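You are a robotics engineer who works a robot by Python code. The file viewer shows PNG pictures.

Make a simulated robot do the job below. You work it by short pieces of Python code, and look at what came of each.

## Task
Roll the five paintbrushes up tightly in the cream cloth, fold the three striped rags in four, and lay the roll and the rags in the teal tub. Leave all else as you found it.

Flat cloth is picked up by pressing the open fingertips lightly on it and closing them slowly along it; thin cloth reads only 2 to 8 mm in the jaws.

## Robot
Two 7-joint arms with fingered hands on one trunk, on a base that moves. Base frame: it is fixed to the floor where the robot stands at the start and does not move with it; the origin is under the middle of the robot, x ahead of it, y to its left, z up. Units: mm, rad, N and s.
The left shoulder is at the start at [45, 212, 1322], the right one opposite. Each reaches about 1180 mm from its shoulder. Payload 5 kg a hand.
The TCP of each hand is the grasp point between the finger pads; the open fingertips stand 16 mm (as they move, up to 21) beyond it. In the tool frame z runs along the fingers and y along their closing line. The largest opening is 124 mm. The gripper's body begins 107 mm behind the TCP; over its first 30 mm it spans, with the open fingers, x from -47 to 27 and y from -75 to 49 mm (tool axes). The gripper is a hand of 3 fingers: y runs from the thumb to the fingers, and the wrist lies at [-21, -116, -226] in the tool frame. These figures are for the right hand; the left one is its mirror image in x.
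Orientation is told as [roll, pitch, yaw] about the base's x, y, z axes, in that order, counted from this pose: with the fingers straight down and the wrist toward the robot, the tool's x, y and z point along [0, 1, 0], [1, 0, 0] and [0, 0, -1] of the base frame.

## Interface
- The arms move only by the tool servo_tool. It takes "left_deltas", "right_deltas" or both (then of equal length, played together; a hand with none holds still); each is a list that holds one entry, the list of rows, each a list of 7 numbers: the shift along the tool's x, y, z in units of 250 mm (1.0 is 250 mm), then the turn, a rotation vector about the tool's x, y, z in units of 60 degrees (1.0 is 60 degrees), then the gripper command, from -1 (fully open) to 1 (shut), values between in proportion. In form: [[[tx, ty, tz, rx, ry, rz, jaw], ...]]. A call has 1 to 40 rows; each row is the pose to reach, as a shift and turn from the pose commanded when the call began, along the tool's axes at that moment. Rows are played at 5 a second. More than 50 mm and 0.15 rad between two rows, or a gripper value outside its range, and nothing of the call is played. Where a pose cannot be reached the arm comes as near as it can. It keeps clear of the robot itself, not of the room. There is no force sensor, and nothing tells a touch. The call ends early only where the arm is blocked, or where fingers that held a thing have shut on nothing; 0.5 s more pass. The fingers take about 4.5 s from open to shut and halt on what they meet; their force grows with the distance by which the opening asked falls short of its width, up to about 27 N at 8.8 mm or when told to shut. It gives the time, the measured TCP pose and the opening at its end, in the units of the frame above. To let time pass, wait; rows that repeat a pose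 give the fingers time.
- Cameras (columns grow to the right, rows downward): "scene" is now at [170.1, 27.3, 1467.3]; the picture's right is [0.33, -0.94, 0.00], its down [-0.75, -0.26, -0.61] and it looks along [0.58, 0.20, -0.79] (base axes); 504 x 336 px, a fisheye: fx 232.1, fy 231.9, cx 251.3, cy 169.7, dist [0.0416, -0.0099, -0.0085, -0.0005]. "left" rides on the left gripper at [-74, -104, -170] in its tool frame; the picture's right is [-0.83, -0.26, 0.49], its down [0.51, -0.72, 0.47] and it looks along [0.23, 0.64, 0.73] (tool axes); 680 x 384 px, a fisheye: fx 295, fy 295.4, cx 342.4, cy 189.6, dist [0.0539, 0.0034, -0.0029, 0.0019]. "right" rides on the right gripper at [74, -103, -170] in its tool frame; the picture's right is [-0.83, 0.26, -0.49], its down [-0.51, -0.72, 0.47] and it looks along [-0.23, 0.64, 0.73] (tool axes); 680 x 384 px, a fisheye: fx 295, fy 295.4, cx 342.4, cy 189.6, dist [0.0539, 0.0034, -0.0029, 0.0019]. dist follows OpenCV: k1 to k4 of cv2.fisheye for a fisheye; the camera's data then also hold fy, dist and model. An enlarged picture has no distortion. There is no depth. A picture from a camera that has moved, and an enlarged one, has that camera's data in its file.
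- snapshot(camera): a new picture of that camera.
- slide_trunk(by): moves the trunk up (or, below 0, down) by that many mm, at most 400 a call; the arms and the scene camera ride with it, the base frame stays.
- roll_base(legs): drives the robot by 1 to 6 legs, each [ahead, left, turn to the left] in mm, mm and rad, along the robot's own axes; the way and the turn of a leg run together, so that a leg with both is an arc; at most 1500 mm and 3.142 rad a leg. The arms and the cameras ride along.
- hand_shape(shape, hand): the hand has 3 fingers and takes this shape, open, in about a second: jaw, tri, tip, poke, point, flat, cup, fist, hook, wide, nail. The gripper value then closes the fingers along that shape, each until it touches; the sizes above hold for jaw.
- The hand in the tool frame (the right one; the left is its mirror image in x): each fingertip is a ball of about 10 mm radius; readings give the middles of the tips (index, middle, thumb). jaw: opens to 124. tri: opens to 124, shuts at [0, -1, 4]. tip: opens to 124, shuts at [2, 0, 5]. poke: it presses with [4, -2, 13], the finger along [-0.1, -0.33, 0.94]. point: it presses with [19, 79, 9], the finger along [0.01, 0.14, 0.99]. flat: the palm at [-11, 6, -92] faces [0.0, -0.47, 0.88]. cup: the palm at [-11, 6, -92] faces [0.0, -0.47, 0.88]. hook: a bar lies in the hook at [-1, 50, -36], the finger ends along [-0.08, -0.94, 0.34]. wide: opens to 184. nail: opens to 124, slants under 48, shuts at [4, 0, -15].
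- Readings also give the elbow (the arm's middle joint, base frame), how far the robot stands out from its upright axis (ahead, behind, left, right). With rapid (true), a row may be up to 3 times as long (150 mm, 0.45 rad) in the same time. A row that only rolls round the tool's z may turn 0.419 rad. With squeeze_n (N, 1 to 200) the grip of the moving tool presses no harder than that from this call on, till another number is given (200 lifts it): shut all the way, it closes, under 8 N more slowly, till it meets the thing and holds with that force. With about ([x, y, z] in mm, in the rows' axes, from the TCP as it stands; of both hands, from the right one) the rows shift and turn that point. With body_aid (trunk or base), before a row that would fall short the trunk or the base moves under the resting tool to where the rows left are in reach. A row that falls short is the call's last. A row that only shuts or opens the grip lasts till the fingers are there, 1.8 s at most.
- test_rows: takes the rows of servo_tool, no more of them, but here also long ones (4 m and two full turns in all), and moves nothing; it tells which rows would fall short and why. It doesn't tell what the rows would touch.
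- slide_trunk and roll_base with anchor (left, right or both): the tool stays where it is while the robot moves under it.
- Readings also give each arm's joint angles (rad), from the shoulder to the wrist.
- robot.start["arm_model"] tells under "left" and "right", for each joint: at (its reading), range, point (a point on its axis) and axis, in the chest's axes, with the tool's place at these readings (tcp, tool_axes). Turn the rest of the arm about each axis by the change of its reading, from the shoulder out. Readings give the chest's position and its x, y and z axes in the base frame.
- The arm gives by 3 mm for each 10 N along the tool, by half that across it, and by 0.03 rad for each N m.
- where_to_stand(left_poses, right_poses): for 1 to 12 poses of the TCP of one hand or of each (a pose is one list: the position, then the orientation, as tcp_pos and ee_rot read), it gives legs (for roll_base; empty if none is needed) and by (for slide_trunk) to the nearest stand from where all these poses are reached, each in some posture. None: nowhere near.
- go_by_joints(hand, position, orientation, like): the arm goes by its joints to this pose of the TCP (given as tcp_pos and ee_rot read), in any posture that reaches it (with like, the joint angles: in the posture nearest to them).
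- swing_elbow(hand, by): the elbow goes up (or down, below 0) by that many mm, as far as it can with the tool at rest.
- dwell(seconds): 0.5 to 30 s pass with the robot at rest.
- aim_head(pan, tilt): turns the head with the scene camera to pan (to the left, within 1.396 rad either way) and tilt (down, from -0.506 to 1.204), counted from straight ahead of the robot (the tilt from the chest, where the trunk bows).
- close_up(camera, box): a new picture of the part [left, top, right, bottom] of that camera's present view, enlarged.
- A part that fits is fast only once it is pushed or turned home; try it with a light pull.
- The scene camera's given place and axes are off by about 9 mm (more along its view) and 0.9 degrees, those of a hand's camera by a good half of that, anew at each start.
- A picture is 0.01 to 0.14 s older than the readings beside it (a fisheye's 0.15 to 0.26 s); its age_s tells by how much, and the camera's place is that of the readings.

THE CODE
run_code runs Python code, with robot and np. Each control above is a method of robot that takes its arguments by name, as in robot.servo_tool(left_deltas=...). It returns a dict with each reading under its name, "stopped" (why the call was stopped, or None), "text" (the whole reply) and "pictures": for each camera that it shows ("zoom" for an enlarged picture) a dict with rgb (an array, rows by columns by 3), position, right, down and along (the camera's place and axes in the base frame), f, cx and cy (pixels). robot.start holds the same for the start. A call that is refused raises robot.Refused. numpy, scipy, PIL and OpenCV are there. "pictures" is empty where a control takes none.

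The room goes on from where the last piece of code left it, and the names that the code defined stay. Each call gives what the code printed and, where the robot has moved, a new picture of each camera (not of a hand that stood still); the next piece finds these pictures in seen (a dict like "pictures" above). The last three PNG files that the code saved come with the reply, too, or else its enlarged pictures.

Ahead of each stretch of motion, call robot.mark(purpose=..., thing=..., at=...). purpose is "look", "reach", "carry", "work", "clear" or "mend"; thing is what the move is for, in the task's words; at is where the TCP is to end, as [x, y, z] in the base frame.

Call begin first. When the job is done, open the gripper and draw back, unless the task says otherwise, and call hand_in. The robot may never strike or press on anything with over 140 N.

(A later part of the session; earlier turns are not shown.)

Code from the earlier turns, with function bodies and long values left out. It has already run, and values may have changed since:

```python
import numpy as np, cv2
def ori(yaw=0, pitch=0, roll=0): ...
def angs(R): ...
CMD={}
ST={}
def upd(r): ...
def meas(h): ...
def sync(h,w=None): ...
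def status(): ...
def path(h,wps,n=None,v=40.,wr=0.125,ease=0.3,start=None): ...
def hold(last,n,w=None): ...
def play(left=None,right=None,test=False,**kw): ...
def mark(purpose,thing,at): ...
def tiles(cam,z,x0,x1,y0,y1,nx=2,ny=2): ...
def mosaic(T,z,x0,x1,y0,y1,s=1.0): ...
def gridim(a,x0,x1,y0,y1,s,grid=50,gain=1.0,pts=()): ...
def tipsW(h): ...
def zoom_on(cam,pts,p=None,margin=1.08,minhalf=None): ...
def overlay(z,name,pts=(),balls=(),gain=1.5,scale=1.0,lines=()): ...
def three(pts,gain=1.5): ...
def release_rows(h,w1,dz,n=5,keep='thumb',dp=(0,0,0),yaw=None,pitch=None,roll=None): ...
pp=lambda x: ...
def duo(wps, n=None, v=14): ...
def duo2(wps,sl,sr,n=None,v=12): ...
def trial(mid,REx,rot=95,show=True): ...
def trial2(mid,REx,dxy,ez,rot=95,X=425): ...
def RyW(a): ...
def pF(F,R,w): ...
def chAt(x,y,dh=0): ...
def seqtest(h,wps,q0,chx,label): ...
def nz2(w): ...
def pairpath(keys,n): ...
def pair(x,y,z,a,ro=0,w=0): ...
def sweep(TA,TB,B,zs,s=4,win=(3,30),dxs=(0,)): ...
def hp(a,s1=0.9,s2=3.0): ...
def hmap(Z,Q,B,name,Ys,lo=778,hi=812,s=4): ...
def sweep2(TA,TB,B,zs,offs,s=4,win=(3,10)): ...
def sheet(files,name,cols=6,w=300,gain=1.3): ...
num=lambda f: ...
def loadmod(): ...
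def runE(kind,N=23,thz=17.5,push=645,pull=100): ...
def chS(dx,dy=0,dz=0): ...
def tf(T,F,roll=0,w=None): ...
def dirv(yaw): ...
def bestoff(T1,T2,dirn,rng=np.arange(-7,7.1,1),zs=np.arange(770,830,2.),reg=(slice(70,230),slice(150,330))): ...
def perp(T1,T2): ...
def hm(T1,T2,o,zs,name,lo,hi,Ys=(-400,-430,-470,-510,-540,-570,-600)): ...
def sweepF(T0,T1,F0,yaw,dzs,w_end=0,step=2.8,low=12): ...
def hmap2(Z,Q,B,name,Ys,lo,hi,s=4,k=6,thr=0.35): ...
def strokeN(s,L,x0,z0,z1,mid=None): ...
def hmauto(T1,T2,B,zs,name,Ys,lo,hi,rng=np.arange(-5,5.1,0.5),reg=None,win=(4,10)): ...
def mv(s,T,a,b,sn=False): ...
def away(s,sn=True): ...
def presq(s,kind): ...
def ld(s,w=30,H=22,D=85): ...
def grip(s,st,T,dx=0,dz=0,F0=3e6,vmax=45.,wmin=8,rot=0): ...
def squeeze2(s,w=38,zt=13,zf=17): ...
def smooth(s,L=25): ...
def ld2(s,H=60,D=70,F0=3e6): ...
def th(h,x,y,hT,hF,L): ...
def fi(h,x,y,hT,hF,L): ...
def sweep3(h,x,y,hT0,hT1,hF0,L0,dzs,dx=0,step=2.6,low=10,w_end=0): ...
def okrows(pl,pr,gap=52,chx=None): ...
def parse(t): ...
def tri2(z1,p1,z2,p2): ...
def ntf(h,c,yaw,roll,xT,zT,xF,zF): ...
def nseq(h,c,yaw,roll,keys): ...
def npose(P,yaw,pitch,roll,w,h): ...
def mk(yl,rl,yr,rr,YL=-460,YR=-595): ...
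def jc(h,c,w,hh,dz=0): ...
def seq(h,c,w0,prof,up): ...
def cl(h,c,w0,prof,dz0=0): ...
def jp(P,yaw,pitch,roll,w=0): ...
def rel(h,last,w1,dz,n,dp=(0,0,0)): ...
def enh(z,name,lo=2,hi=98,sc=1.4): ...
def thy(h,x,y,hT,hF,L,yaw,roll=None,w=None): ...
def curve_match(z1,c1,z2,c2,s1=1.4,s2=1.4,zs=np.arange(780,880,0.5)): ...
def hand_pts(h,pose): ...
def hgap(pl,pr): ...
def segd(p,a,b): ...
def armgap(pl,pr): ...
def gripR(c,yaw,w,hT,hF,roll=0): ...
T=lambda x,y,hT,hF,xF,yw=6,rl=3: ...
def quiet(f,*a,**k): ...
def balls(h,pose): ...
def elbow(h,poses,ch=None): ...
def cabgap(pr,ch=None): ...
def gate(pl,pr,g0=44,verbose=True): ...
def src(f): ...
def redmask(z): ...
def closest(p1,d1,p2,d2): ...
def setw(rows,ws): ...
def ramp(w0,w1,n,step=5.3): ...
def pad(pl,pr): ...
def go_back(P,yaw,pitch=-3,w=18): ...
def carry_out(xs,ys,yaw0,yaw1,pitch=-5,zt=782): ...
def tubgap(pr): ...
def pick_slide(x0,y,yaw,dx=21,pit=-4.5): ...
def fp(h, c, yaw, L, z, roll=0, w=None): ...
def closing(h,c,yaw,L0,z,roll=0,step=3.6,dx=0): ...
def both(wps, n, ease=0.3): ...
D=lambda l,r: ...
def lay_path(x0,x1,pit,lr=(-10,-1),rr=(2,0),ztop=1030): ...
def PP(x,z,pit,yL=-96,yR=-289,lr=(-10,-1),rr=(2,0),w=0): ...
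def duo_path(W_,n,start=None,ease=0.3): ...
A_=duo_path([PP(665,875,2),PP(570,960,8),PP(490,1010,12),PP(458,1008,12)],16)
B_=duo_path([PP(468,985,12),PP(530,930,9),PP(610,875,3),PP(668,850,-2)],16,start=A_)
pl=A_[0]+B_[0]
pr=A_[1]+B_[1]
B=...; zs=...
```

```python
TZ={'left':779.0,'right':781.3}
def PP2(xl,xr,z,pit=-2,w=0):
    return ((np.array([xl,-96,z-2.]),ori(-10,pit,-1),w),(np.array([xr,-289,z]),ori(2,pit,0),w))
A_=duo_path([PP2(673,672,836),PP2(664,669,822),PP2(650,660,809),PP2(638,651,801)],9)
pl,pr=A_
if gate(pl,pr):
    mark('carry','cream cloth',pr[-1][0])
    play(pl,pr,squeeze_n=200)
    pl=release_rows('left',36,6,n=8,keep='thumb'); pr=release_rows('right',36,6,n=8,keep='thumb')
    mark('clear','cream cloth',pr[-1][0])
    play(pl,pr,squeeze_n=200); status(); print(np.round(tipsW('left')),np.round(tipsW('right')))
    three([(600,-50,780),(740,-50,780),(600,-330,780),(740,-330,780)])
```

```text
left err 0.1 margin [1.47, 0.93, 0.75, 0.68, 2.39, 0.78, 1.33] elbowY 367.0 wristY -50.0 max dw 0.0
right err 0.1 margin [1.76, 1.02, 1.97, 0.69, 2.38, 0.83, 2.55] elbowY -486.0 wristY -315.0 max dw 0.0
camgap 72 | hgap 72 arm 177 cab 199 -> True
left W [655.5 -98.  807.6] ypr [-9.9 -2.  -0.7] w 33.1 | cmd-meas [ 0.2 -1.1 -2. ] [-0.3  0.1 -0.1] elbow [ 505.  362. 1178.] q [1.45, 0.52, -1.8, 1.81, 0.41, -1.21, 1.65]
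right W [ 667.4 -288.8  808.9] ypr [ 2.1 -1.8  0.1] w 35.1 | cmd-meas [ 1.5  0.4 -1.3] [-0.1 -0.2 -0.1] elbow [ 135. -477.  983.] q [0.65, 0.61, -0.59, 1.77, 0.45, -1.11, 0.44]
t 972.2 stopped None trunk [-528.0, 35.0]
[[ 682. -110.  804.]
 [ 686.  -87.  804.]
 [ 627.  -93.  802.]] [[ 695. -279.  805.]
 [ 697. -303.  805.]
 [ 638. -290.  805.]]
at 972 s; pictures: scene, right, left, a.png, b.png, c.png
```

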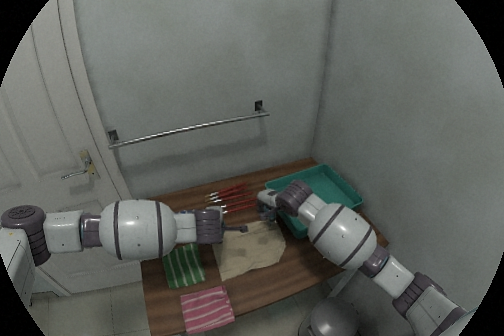

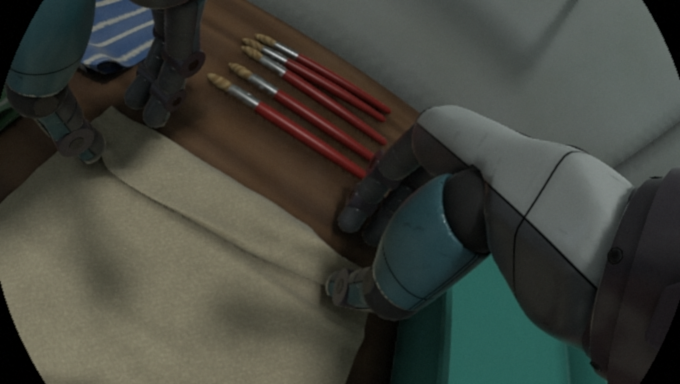

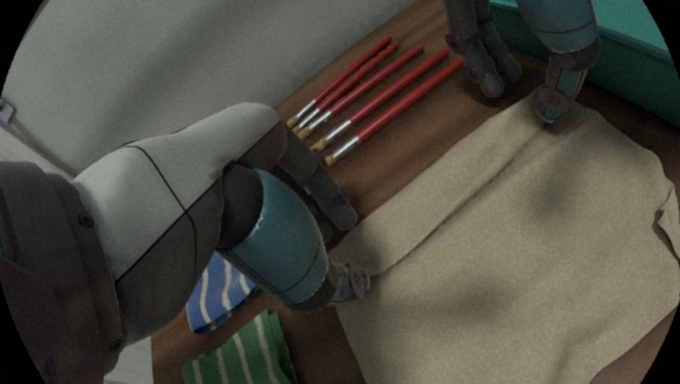

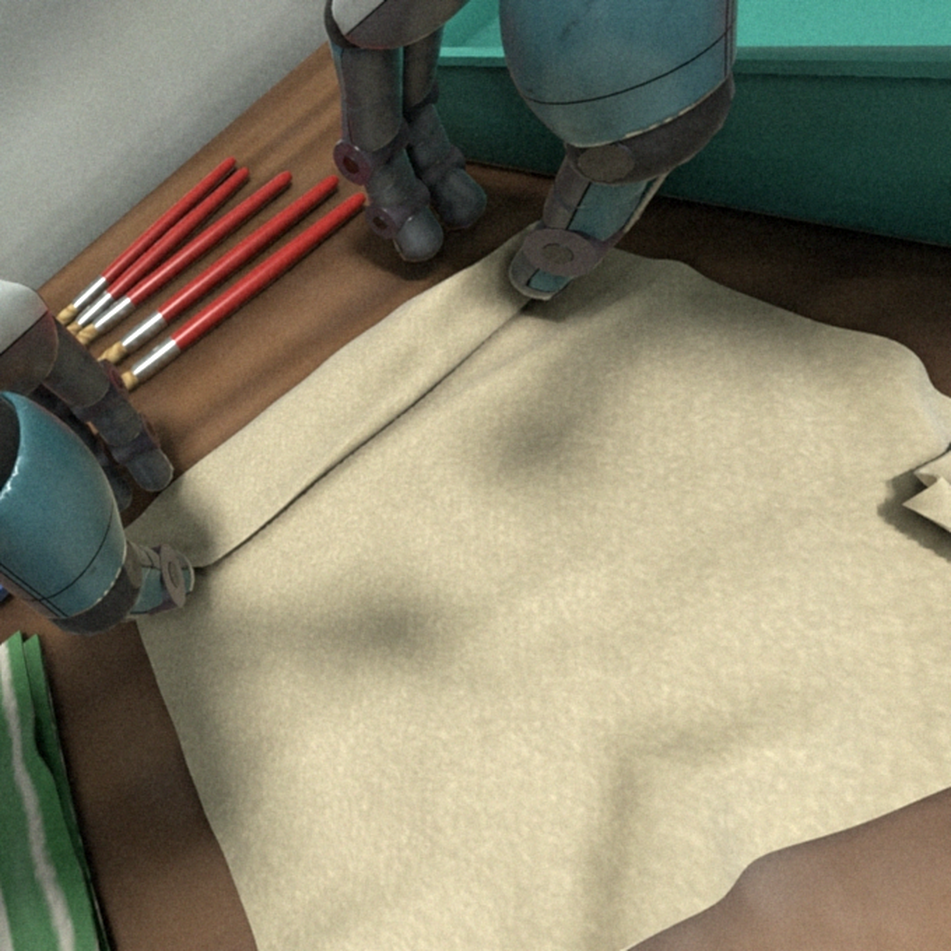

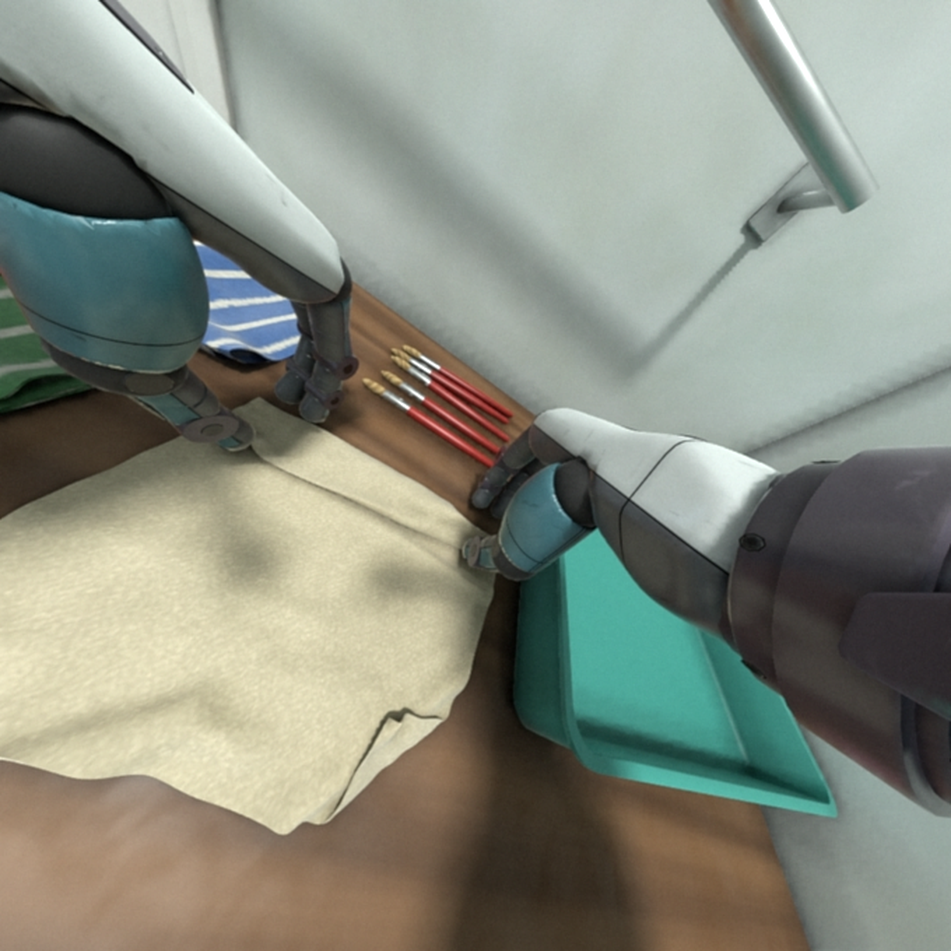

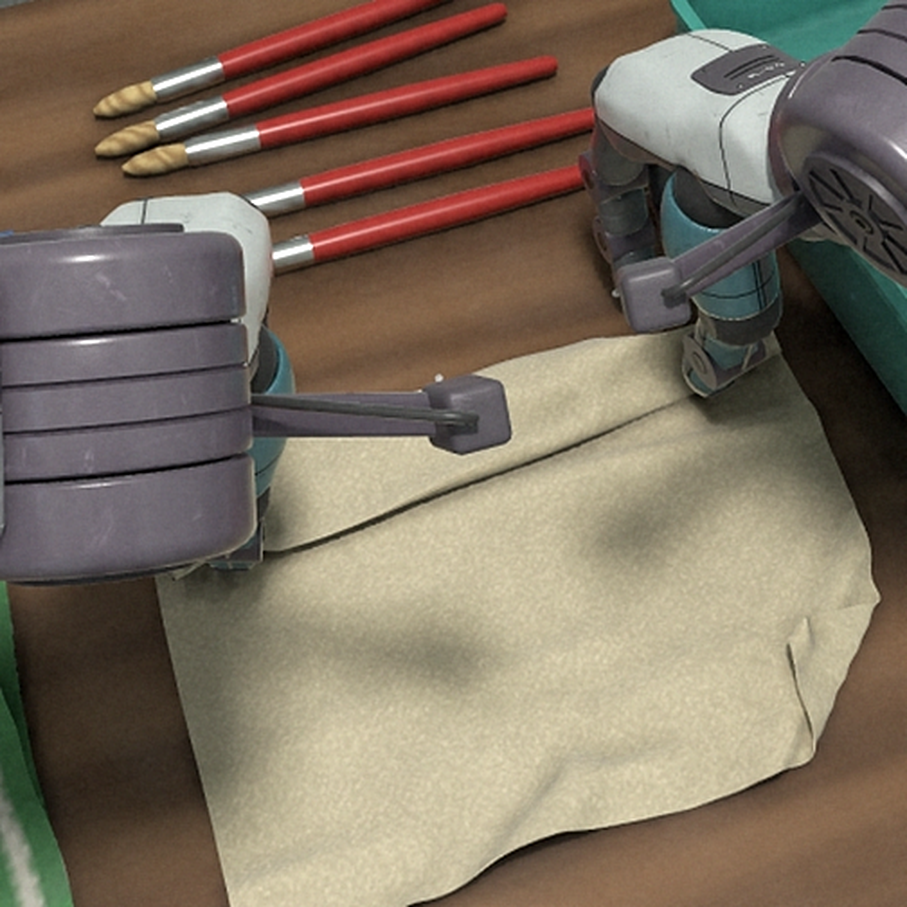

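```python
B=(590,760,-340,-40)
gridim(mosaic(tiles('right',783,*B,2,3),783,*B,s=4),*B,4,grid=10,gain=1.4).save('b.png')
gridim(mosaic(tiles('left',781,*B,2,3),781,*B,s=4),*B,4,grid=10,gain=1.4).save('a.png')
zs=zoom_on('right',[(620,-50,780),(700,-50,780),(620,-110,790),(700,-110,790)]); overlay(zs,'c.png',gain=1.7,scale=1.4)
```

```text
at 972 s; pictures: b.png, a.png, c.png
```

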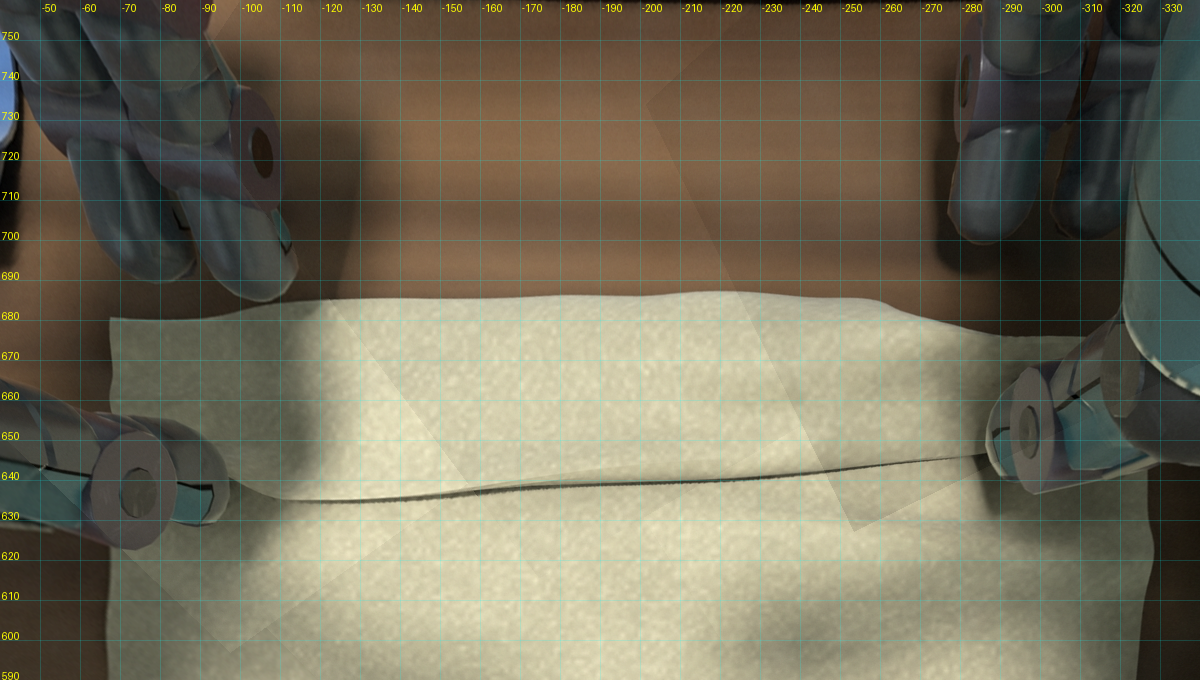

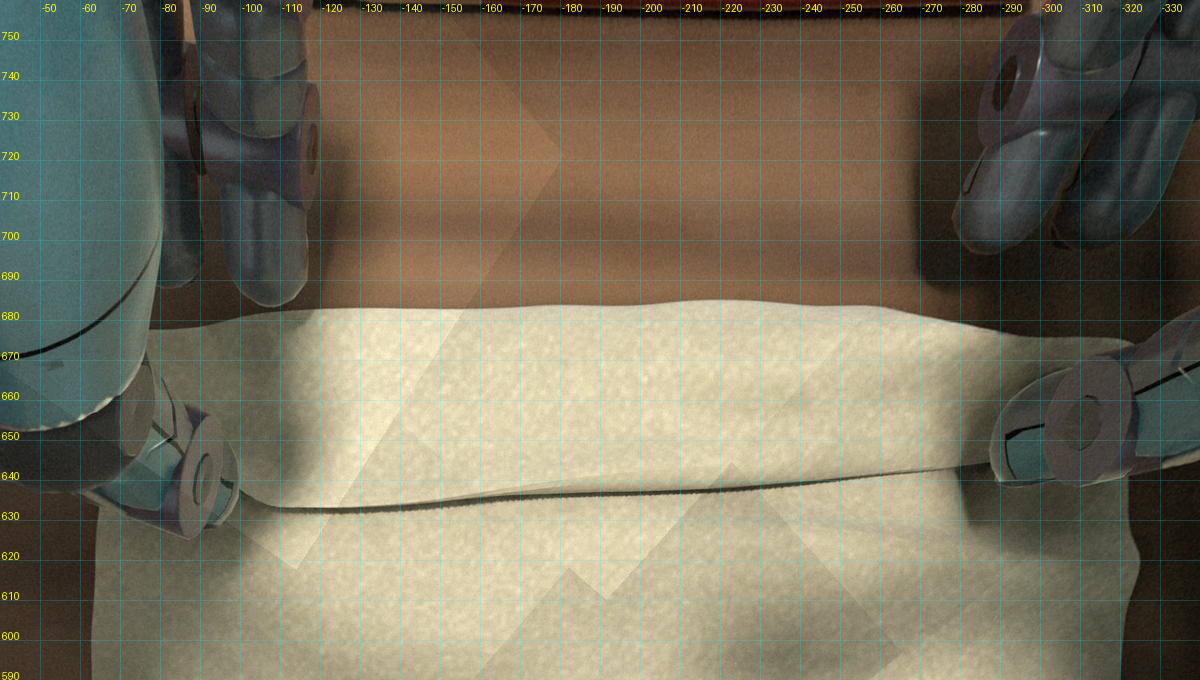

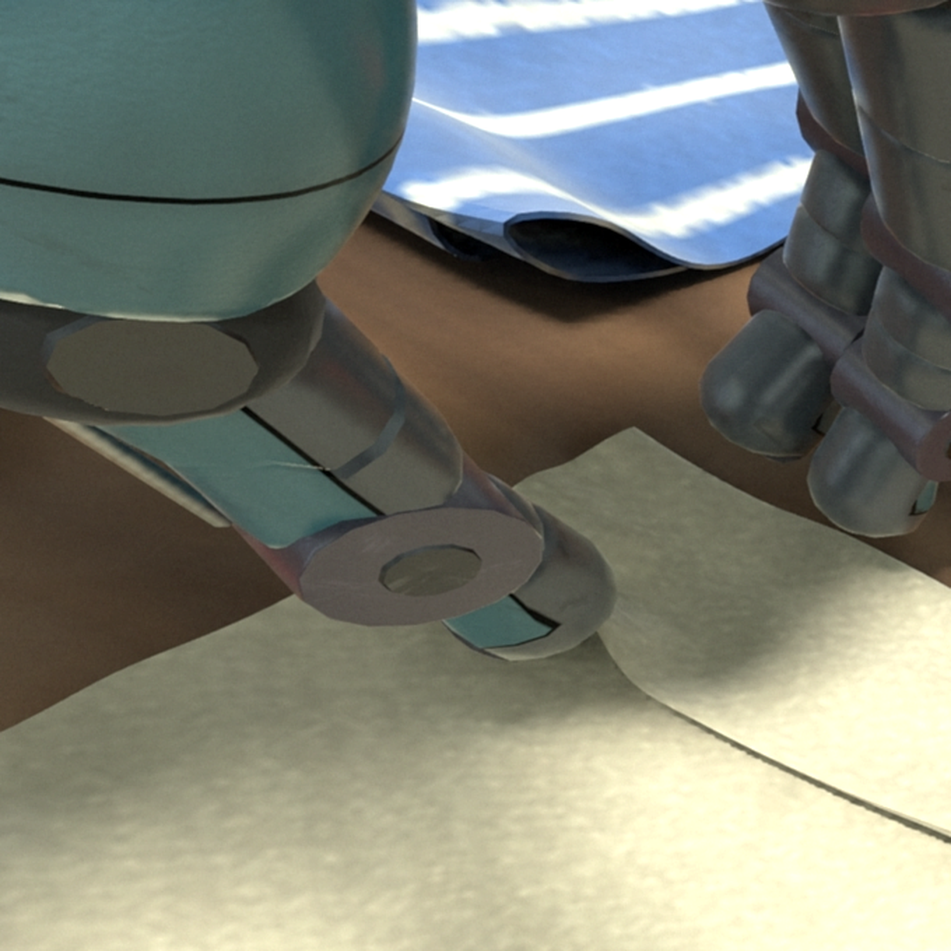

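```python
def fpose2(h,xF,y,hF,hT,L,yaw,roll=0):
    d=dirv(yaw); dz=hT-hF; Lh=np.sqrt(L*L-dz*dz)
    F=np.array([xF,y,TZ[h]+hF]); T=F-np.array([d[0],d[1],0])*Lh+[0,0,dz]
    return tf(T,F,roll=roll)
pl=path('left',[fpose2('left',673,-98,20,31,50,-10),fpose2('left',671,-98,10.6,23,50,-10)],n=5)
pr=path('right',[fpose2('right',670,-288,20,31,50,2),fpose2('right',667,-288,10.8,23,50,2)],n=5)
pl+=path('left',[fpose2('left',733,-98,10.6,23,50,-10)],n=10,start=pl[-1]); pr+=path('right',[fpose2('right',733,-288,10.8,23,50,2)],n=10,start=pr[-1])
if gate(pl,pr):
    mark('work','cream cloth',pr[-1][0])
    play(pl,pr,squeeze_n=200); status(); print(np.round(tipsW('left'),1),np.round(tipsW('right'),1))
    B=(450,790,-350,-40)
    gridim(mosaic(tiles('scene',781,*B,3,3),781,*B,s=3),*B,3,grid=20,gain=1.4).save('c.png')
    B=(590,790,-340,-40)
    gridim(mosaic(tiles('right',783,*B,2,3),783,*B,s=4),*B,4,grid=10,gain=1.4).save('b.png')
```

```text
left err 0.0 margin [1.46, 0.86, 0.77, 0.72, 1.98, 0.81, 1.39] elbowY 330.0 wristY -63.0 max dw 1.6
right err 0.3 margin [1.82, 0.9, 1.91, 0.75, 2.26, 0.63, 2.57] elbowY -477.0 wristY -314.0 max dw 1.6
camgap 60 | hgap 60 arm 166 cab 219 -> True
left W [710.4 -93.4 802.4] ypr [-9.8 14.   0. ] w 30.9 | cmd-meas [-0.1 -0.6 -2.3] [ 0.1  0.4 -0.2] elbow [ 522.  330. 1203.] q [1.52, 0.46, -1.76, 1.53, 0.88, -1.1, 1.31]
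right W [ 708.3 -289.1  805.1] ypr [ 2.1 14.2  0.1] w 31.8 | cmd-meas [ 1.6  0.2 -2.6] [-0.1 -0.1 -0.1] elbow [ 231. -443. 1007.] q [0.86, 0.5, -0.65, 1.5, 0.61, -1.35, 0.32]
t 975.6 stopped None trunk [-528.0, 35.0]
[[ 731.7 -106.1  792.6]
 [ 736.2  -81.5  791.4]
 [ 684.3  -89.3  804.8]] [[ 730.6 -280.5  794.1]
 [ 732.  -304.6  794.3]
 [ 682.5 -290.1  808.2]]
at 976 s; pictures: scene, right, left, c.png, b.png
```

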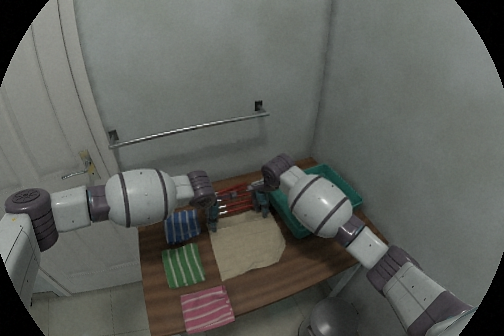

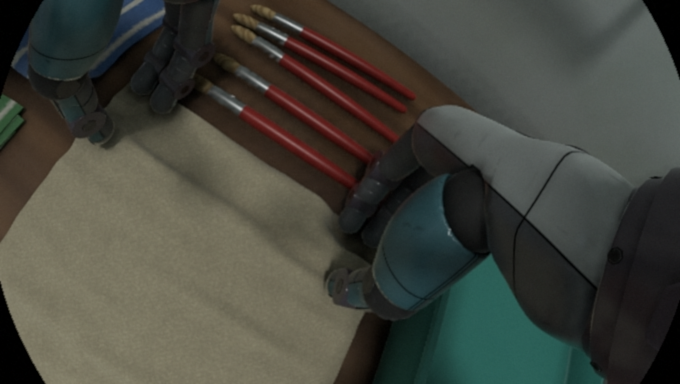

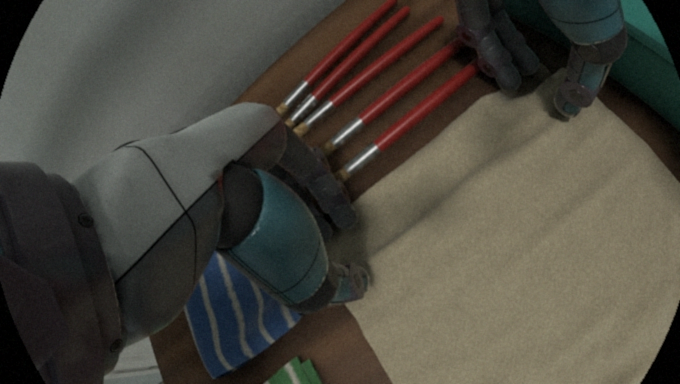

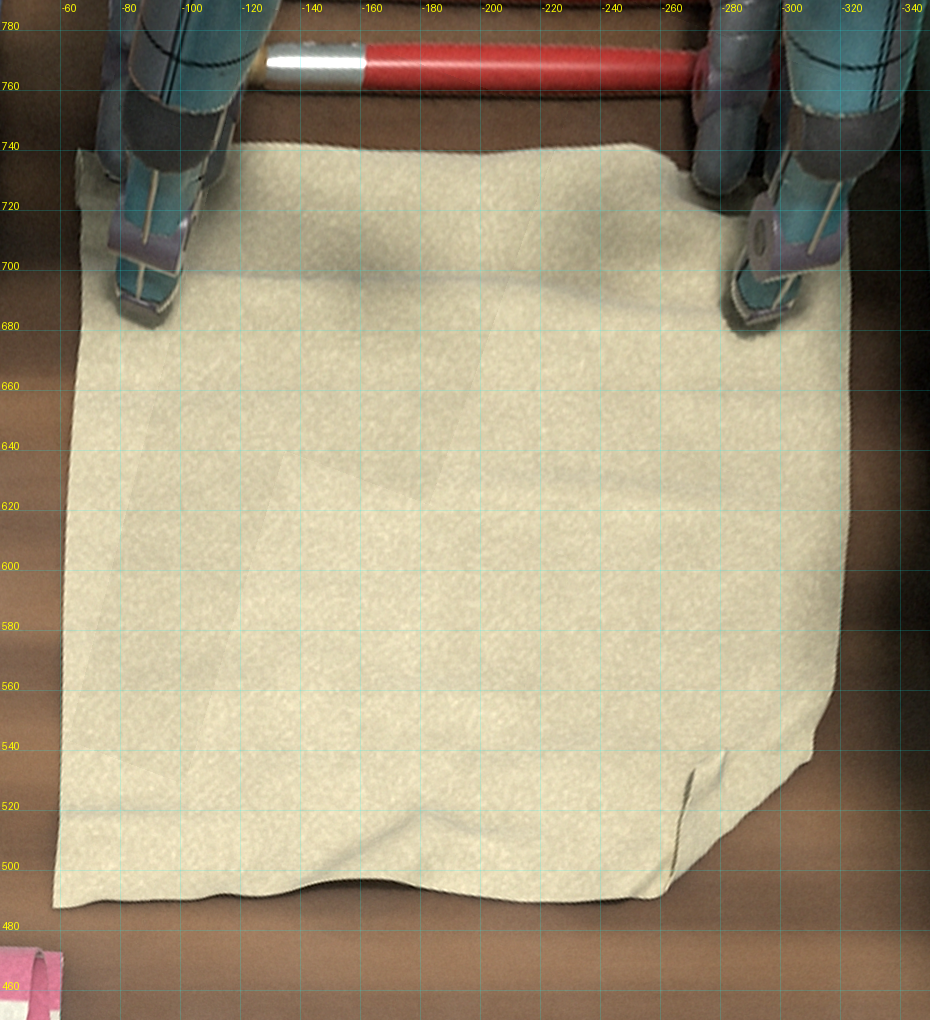

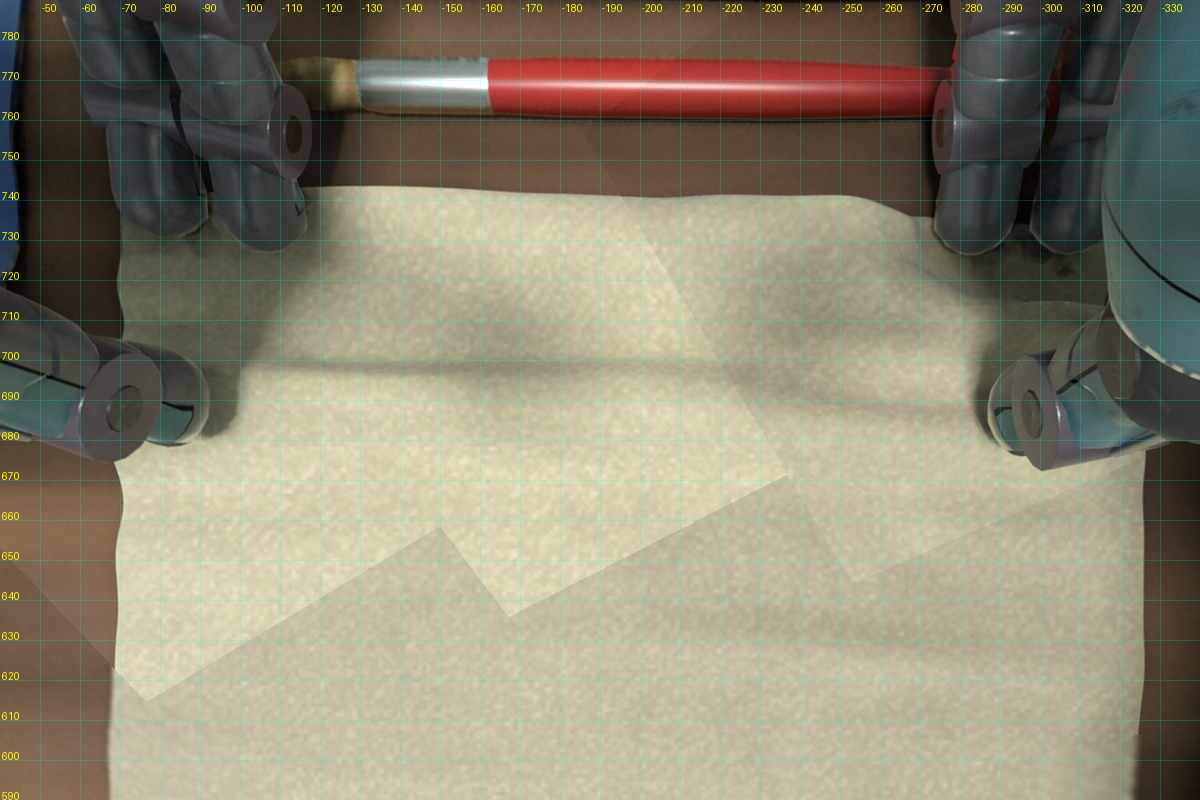

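```python
pl=path('left',[fpose2('left',740,-98,10.6,23,50,-10)],n=3); pr=path('right',[fpose2('right',746,-288,10.8,23,50,2)],n=3)
pl+=path('left',[fpose2('left',741,-96,40,50,50,-10),(np.array([660,-30,880.]),ori(-15,3,-5),50),(np.array([570,35,890.]),ori(-20,0,-8),50)],n=13,start=pl[-1])
pr+=path('right',[fpose2('right',747,-286,40,50,50,2),(np.array([745,-225,868.]),ori(0,2,0),75)],n=13,start=pr[-1])
if gate(pl,pr):
    mark('reach','paintbrushes',pr[-1][0])
    play(pl,pr,squeeze_n=200)
    r=robot.hand_shape(shape='nail',hand='right'); upd(r); sync('right',115); status()
    B=(700,930,-340,-50)
    gridim(mosaic(tiles('right',787,*B,2,3),787,*B,s=4),*B,4,grid=10,gain=1.5).save('b.png')
    B=(450,790,-350,-40)
    gridim(mosaic(tiles('left',781,*B,3,3),781,*B,s=3),*B,3,grid=20,gain=1.4).save('a.png')
```

```text
left err 0.2 margin [1.4, 0.85, 0.78, 0.3, 1.97, 0.89, 1.53] elbowY 326.0 wristY -63.0 max dw 4.4
right err 0.2 margin [2.02, 0.84, 1.91, 0.88, 2.26, 0.66, 2.54] elbowY -445.0 wristY -312.0 max dw 5.7
camgap 61 | hgap 61 arm 166 cab 309 -> True
left W [569.3  35.2 891.9] ypr [-19.6   0.1  -7.8] w 48.8 | cmd-meas [ 0.7 -0.2 -1.9] [-0.2 -0.  -0.4] elbow [ 420.  543. 1239.] q [1.5, 0.96, -1.78, 2.22, 0.47, -1.02, 1.48]
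right W [ 743.6 -225.9  868.9] ypr [-0.1  2.5 -0.1] w 112.3 | cmd-meas [0. 0. 0.] [0. 0. 0.] elbow [ 244. -423. 1001.] q [0.87, 0.45, -0.67, 1.63, 0.45, -1.32, 0.47]
t 980.2 stopped None trunk [-528.0, 35.0]
at 983 s; pictures: scene, right, left, b.png, a.png
```

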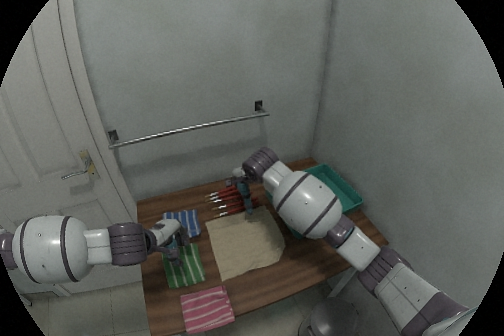

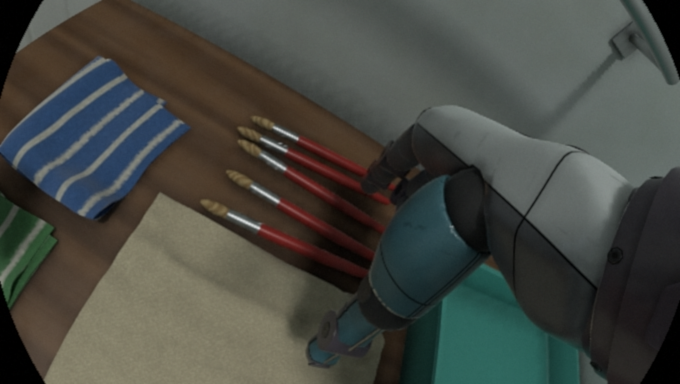

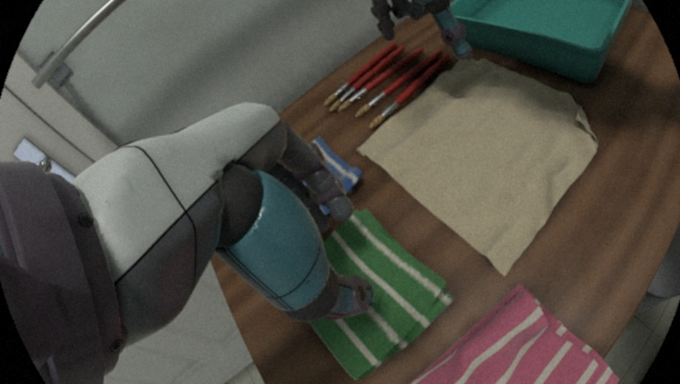

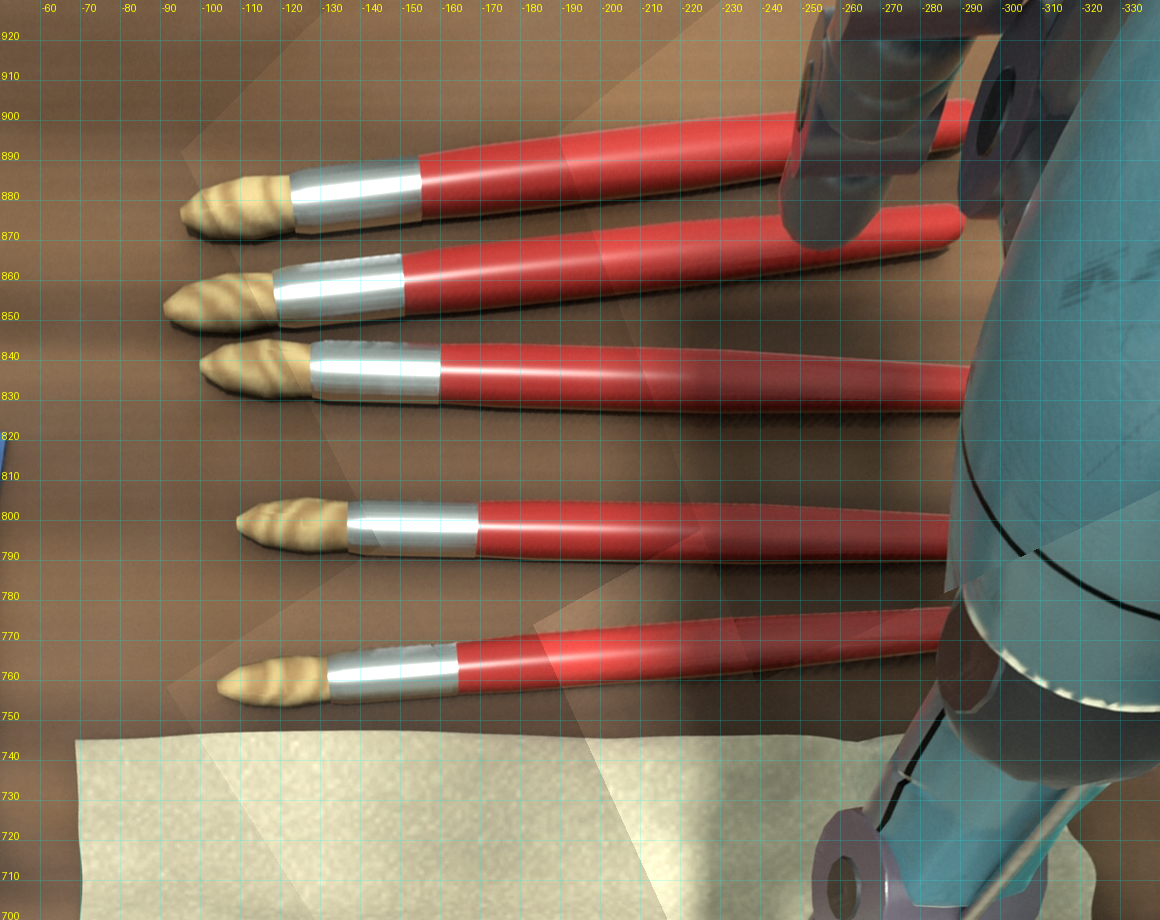

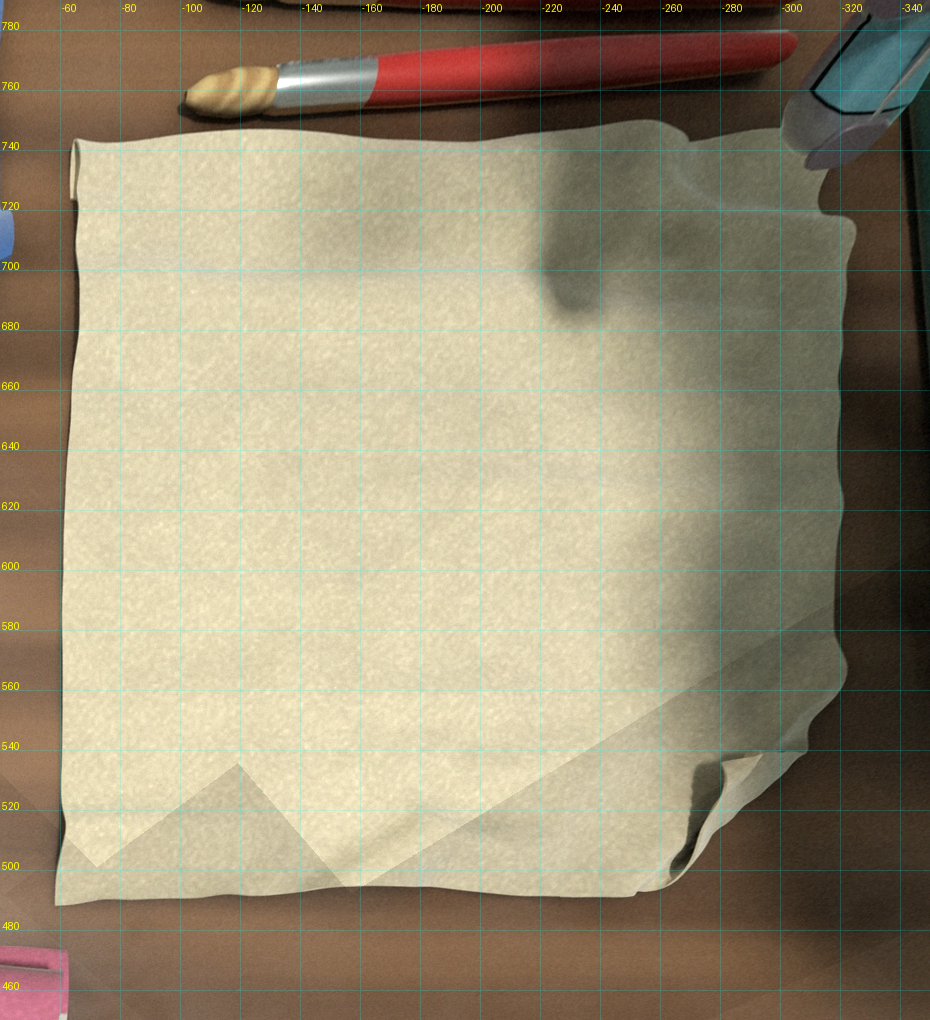

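```python
def pick_table(x,y,yaw,n=14,pit=-5,zP=795.0,slide=4,via=None):
    # (x,y): point of the brush axis to be pinched
    d=dirv(yaw); t=np.array([-d[1],d[0]])
    c=np.array([x,y])-4.0*t
    wps=([via] if via is not None else [])+[npose((c[0]+1,c[1],835),yaw,pit*0.6,0,18,'right'),npose((c[0]+1,c[1],808),yaw,pit,0,18,'right')]
    pr=path('right',wps,n=n); pr=setw(pr,ramp(CMD['right'][2],18,n,5.6))
    pr+=[npose((c[0]-f*slide,c[1],z),yaw,pit,0,18,'right') for f,z in ((0,zP+7),(0.4,zP+3),(1,zP+0.5),(1,zP))]
    return pr
def grab():
    T=tipsW('right'); print('tips',np.round(T[[0,2]],1).tolist())
    if T[0][2]<800.5:
        play(None,hold(tuple(CMD['right']),3,0),squeeze_n=8); print('w',ST['right_grip_width'])
        p_,R_,_=CMD['right']
        play(None,[(p_+[-0.25*dz,0,dz],R_,0) for dz in (4,11,20,30)],squeeze_n=8); print('w',ST['right_grip_width'])
def rodpose(name='b.png'):
    p_,R_,_=CMD['right']; zc=p_[2]+8
    B=(int(p_[0])//10*10-30,int(p_[0])//10*10+40,int(p_[1])//10*10-10,int(p_[1])//10*10+130)
    gridim(mosaic(tiles('right',zc,*B,1,2),zc,*B,s=7),*B,7,grid=10,gain=1.6).save(name); print('TCP',np.round(meas('right')[0],1) if False else np.round(p_,1),np.round(angs(R_),1))
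pr=pick_table(766,-196,4.5,n=18)
if gate(None,pr):
    mark('reach','paintbrushes',pr[-1][0])
    play(None,pr,squeeze_n=200); grab(); status(); rodpose()
    zs=zoom_on('left',[(740,-90,800),(790,-90,800),(740,-310,800),(790,-310,800)]); overlay(zs,'a.png',gain=1.5,scale=1.4)
```

```text
right err 0.0 margin [1.94, 0.81, 1.86, 0.88, 2.41, 0.69, 2.53] elbowY -423.0 wristY -246.0 max dw 5.6 | hgap 137 arm 237 cab 282 -> True
tips [[780.0, -193.6, 799.0], [741.9, -198.5, 798.1]]
w 6.1
w 6.1
left W [569.3  35.2 892.1] ypr [-19.6   0.1  -7.8] w 48.8 | cmd-meas [ 0.7 -0.2 -2.1] [-0.2 -0.  -0.4] elbow [ 420.  543. 1240.] q [1.5, 0.96, -1.78, 2.21, 0.47, -1.02, 1.48]
right W [ 756.7 -199.6  811.3] ypr [ 4.7 -5.4  0.3] w 6.1 | cmd-meas [-0.6 -0.3 -1.2] [-0.3  0.4 -0.2] elbow [ 219. -410.  978.] q [0.79, 0.43, -0.7, 1.58, 0.37, -1.06, 0.44]
t 991.6 stopped None trunk [-528.0, 35.0]
TCP [ 756.1 -199.9  810.1] [ 4.5 -5.   0. ]
at 992 s; pictures: scene, right, b.png, a.png
```

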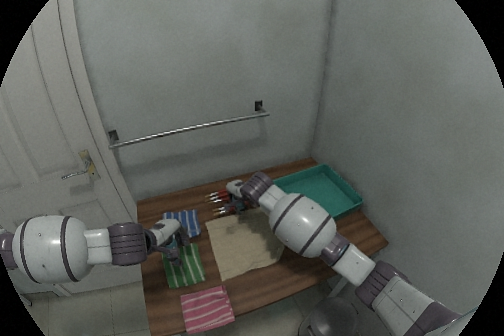

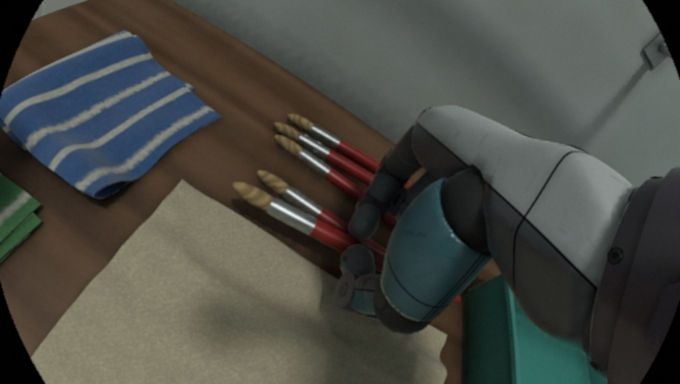

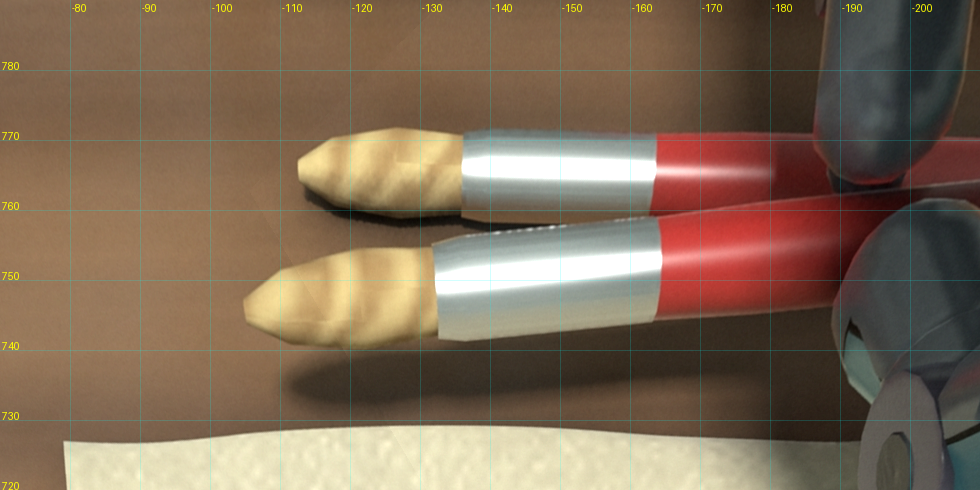

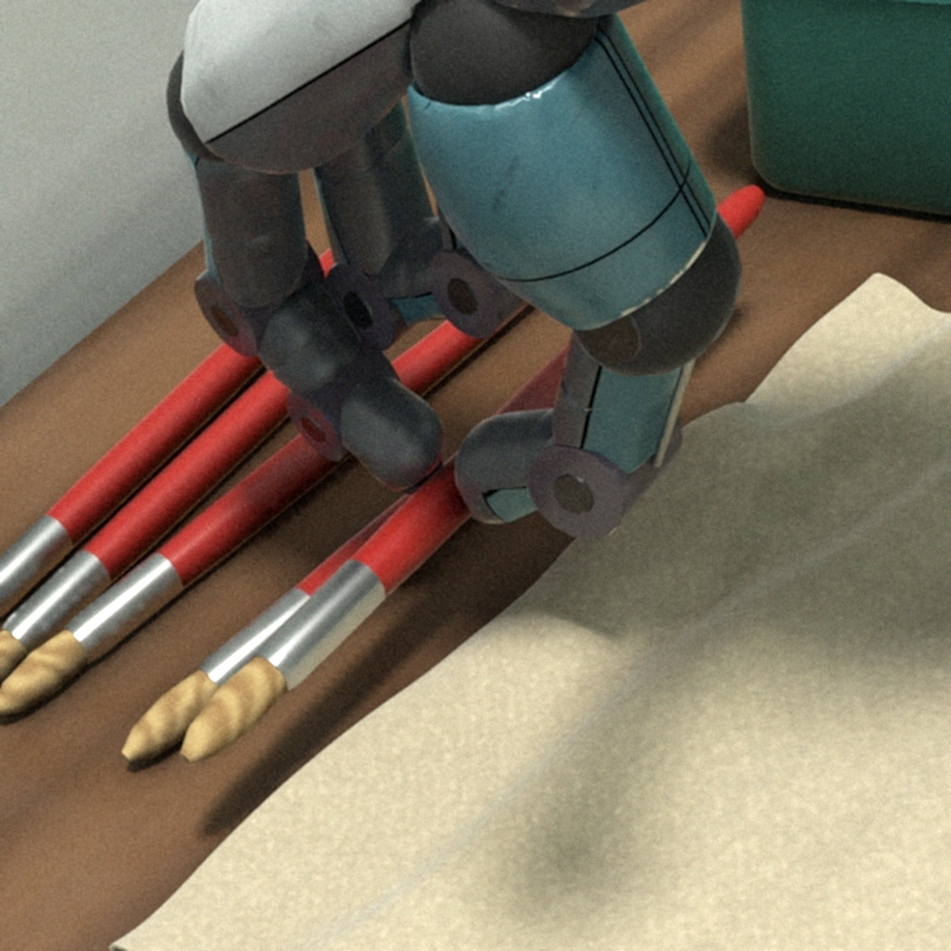

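```python
def place(x,y,yaw,zt,pit=-5,n=13):
    p_=CMD['right'][0]
    wps=[(np.array([(p_[0]*0.6+x*0.4),(p_[1]+y)/2,max(p_[2]+6,zt+32)]),ori((angs(CMD['right'][1])[0]+yaw)/2,pit,0),0),(np.array([x+6,y,zt+24]),ori(yaw,pit,0),0),(np.array([x,y,zt+7]),ori(yaw,pit,0),0)]
    pr=path('right',wps,n=n)
    pr+=[(np.array([x,y,zt+dz]),ori(yaw,pit,0),0) for dz in (3,0.5,0)]
    return pr
def letgo(dz=38):
    p_,R_,_=CMD['right']
    return [(p_,R_,8),(p_,R_,13),(p_+[0,0,1],R_,17),(p_+[0,0,8],R_,18),(p_+[2,0,22],R_,18),(p_+[8,0,dz],R_,18)]
pr=place(607.5,-189,-1,783.5)
if gate(None,pr):
    mark('carry','paintbrushes',pr[-1][0])
    play(None,pr,squeeze_n=8); status()
    pr=letgo(); mark('clear','paintbrushes',pr[-1][0]); play(None,pr,squeeze_n=8)
    B=(550,660,-330,-50)
    gridim(mosaic(tiles('right',790,*B,1,3),790,*B,s=4),*B,4,grid=10,gain=1.5).save('b.png')
    B=(760,920,-330,-70)
    gridim(mosaic(tiles('right',788,*B,2,3),788,*B,s=4),*B,4,grid=10,gain=1.5).save('c.png')
```

```text
right err 0.3 margin [1.67, 0.84, 1.87, 0.56, 2.5, 0.8, 2.34] elbowY -440.0 wristY -231.0 max dw 0.0 | hgap 133 arm 237 cab 158 -> True
left W [569.4  35.2 892.1] ypr [-19.6   0.1  -7.8] w 48.8 | cmd-meas [ 0.6 -0.2 -2.1] [-0.2 -0.  -0.4] elbow [ 420.  543. 1240.] q [1.5, 0.96, -1.78, 2.22, 0.47, -1.02, 1.48]
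right W [ 608.3 -188.8  783.6] ypr [-0.7 -5.5  0.1] w 4.6 | cmd-meas [-0.8 -0.2 -0.1] [-0.   0.5 -0.3] elbow [  96. -437.  944.] q [0.51, 0.54, -0.67, 1.93, 0.16, -1.15, 0.66]
t 995.0 stopped None trunk [-528.0, 35.0]
at 997 s; pictures: scene, right, b.png, c.png
```

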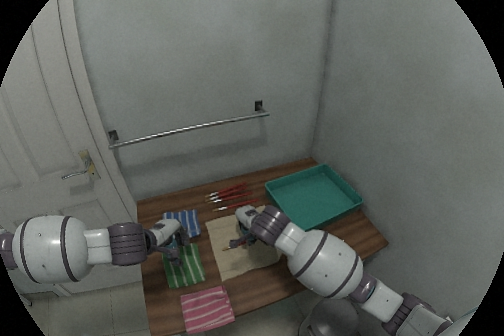

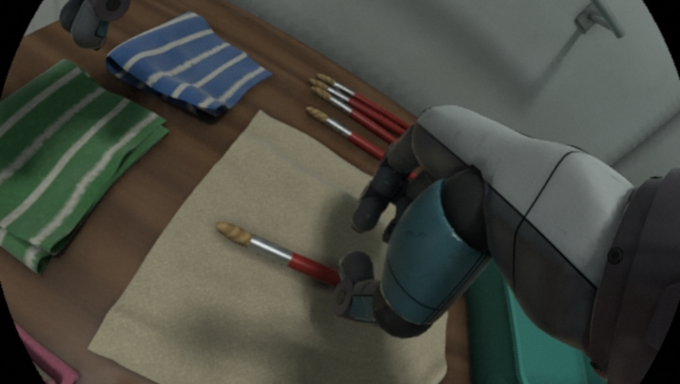

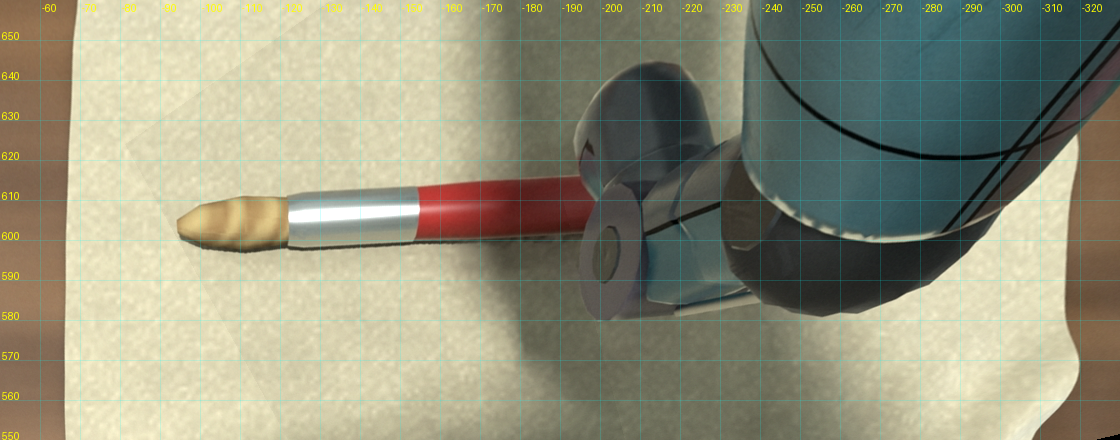

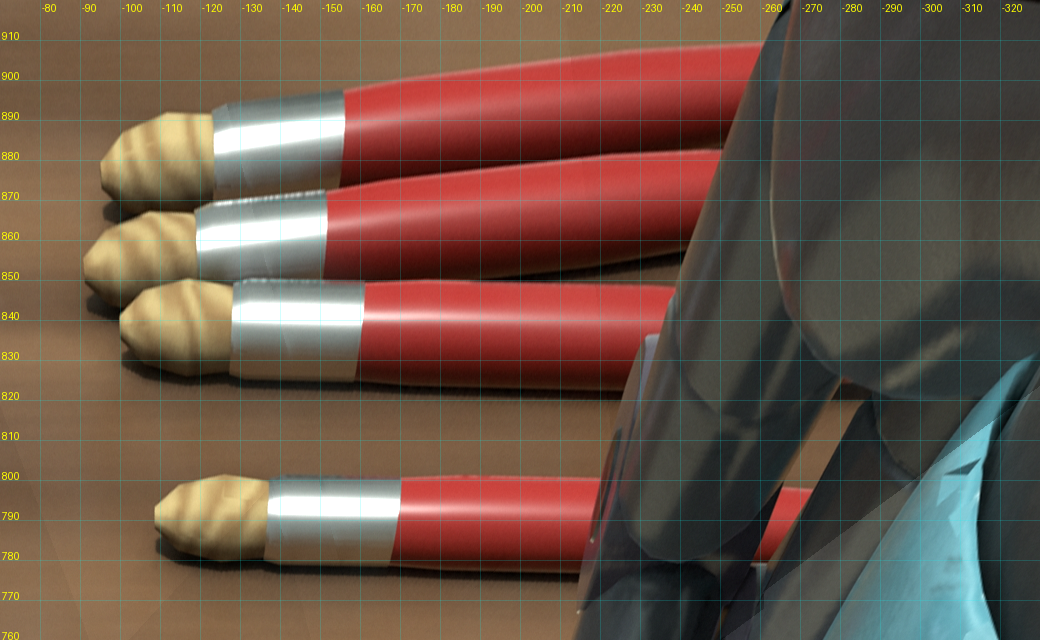

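```python
pr=pick_table(789.5,-201,-0.5,n=12,pit=-4,slide=1,via=(np.array([720,-198,835.]),ori(-1,-4,0),18))
if gate(None,pr):
    mark('reach','paintbrushes',pr[-1][0])
    play(None,pr,squeeze_n=200); grab(); status(); rodpose()
```

```text
right err 0.3 margin [1.72, 0.76, 1.88, 0.56, 2.53, 0.77, 2.36] elbowY -438.0 wristY -225.0 max dw 0.0 | hgap 129 arm 235 cab 180 -> True
tips [[807.8, -199.9, 798.1], [768.9, -201.8, 795.8]]
w 5.0
w 4.8
left W [569.3  35.4 892. ] ypr [-19.6   0.1  -7.8] w 48.8 | cmd-meas [ 0.7 -0.4 -2. ] [-0.2 -0.  -0.4] elbow [ 420.  543. 1240.] q [1.5, 0.96, -1.78, 2.22, 0.47, -1.02, 1.48]
right W [ 781.8 -205.1  811.1] ypr [-0.6 -4.3  0. ] w 4.8 | cmd-meas [ 0.2  0.1 -1.1] [0.  0.3 0.1] elbow [ 240. -388.  978.] q [0.83, 0.38, -0.68, 1.5, 0.31, -1.1, 0.49]
t 1003.7 stopped None trunk [-528.0, 35.0]
TCP [ 782. -205.  810.] [-0.5 -4.   0. ]
at 1004 s; pictures: scene, right, b.png
```

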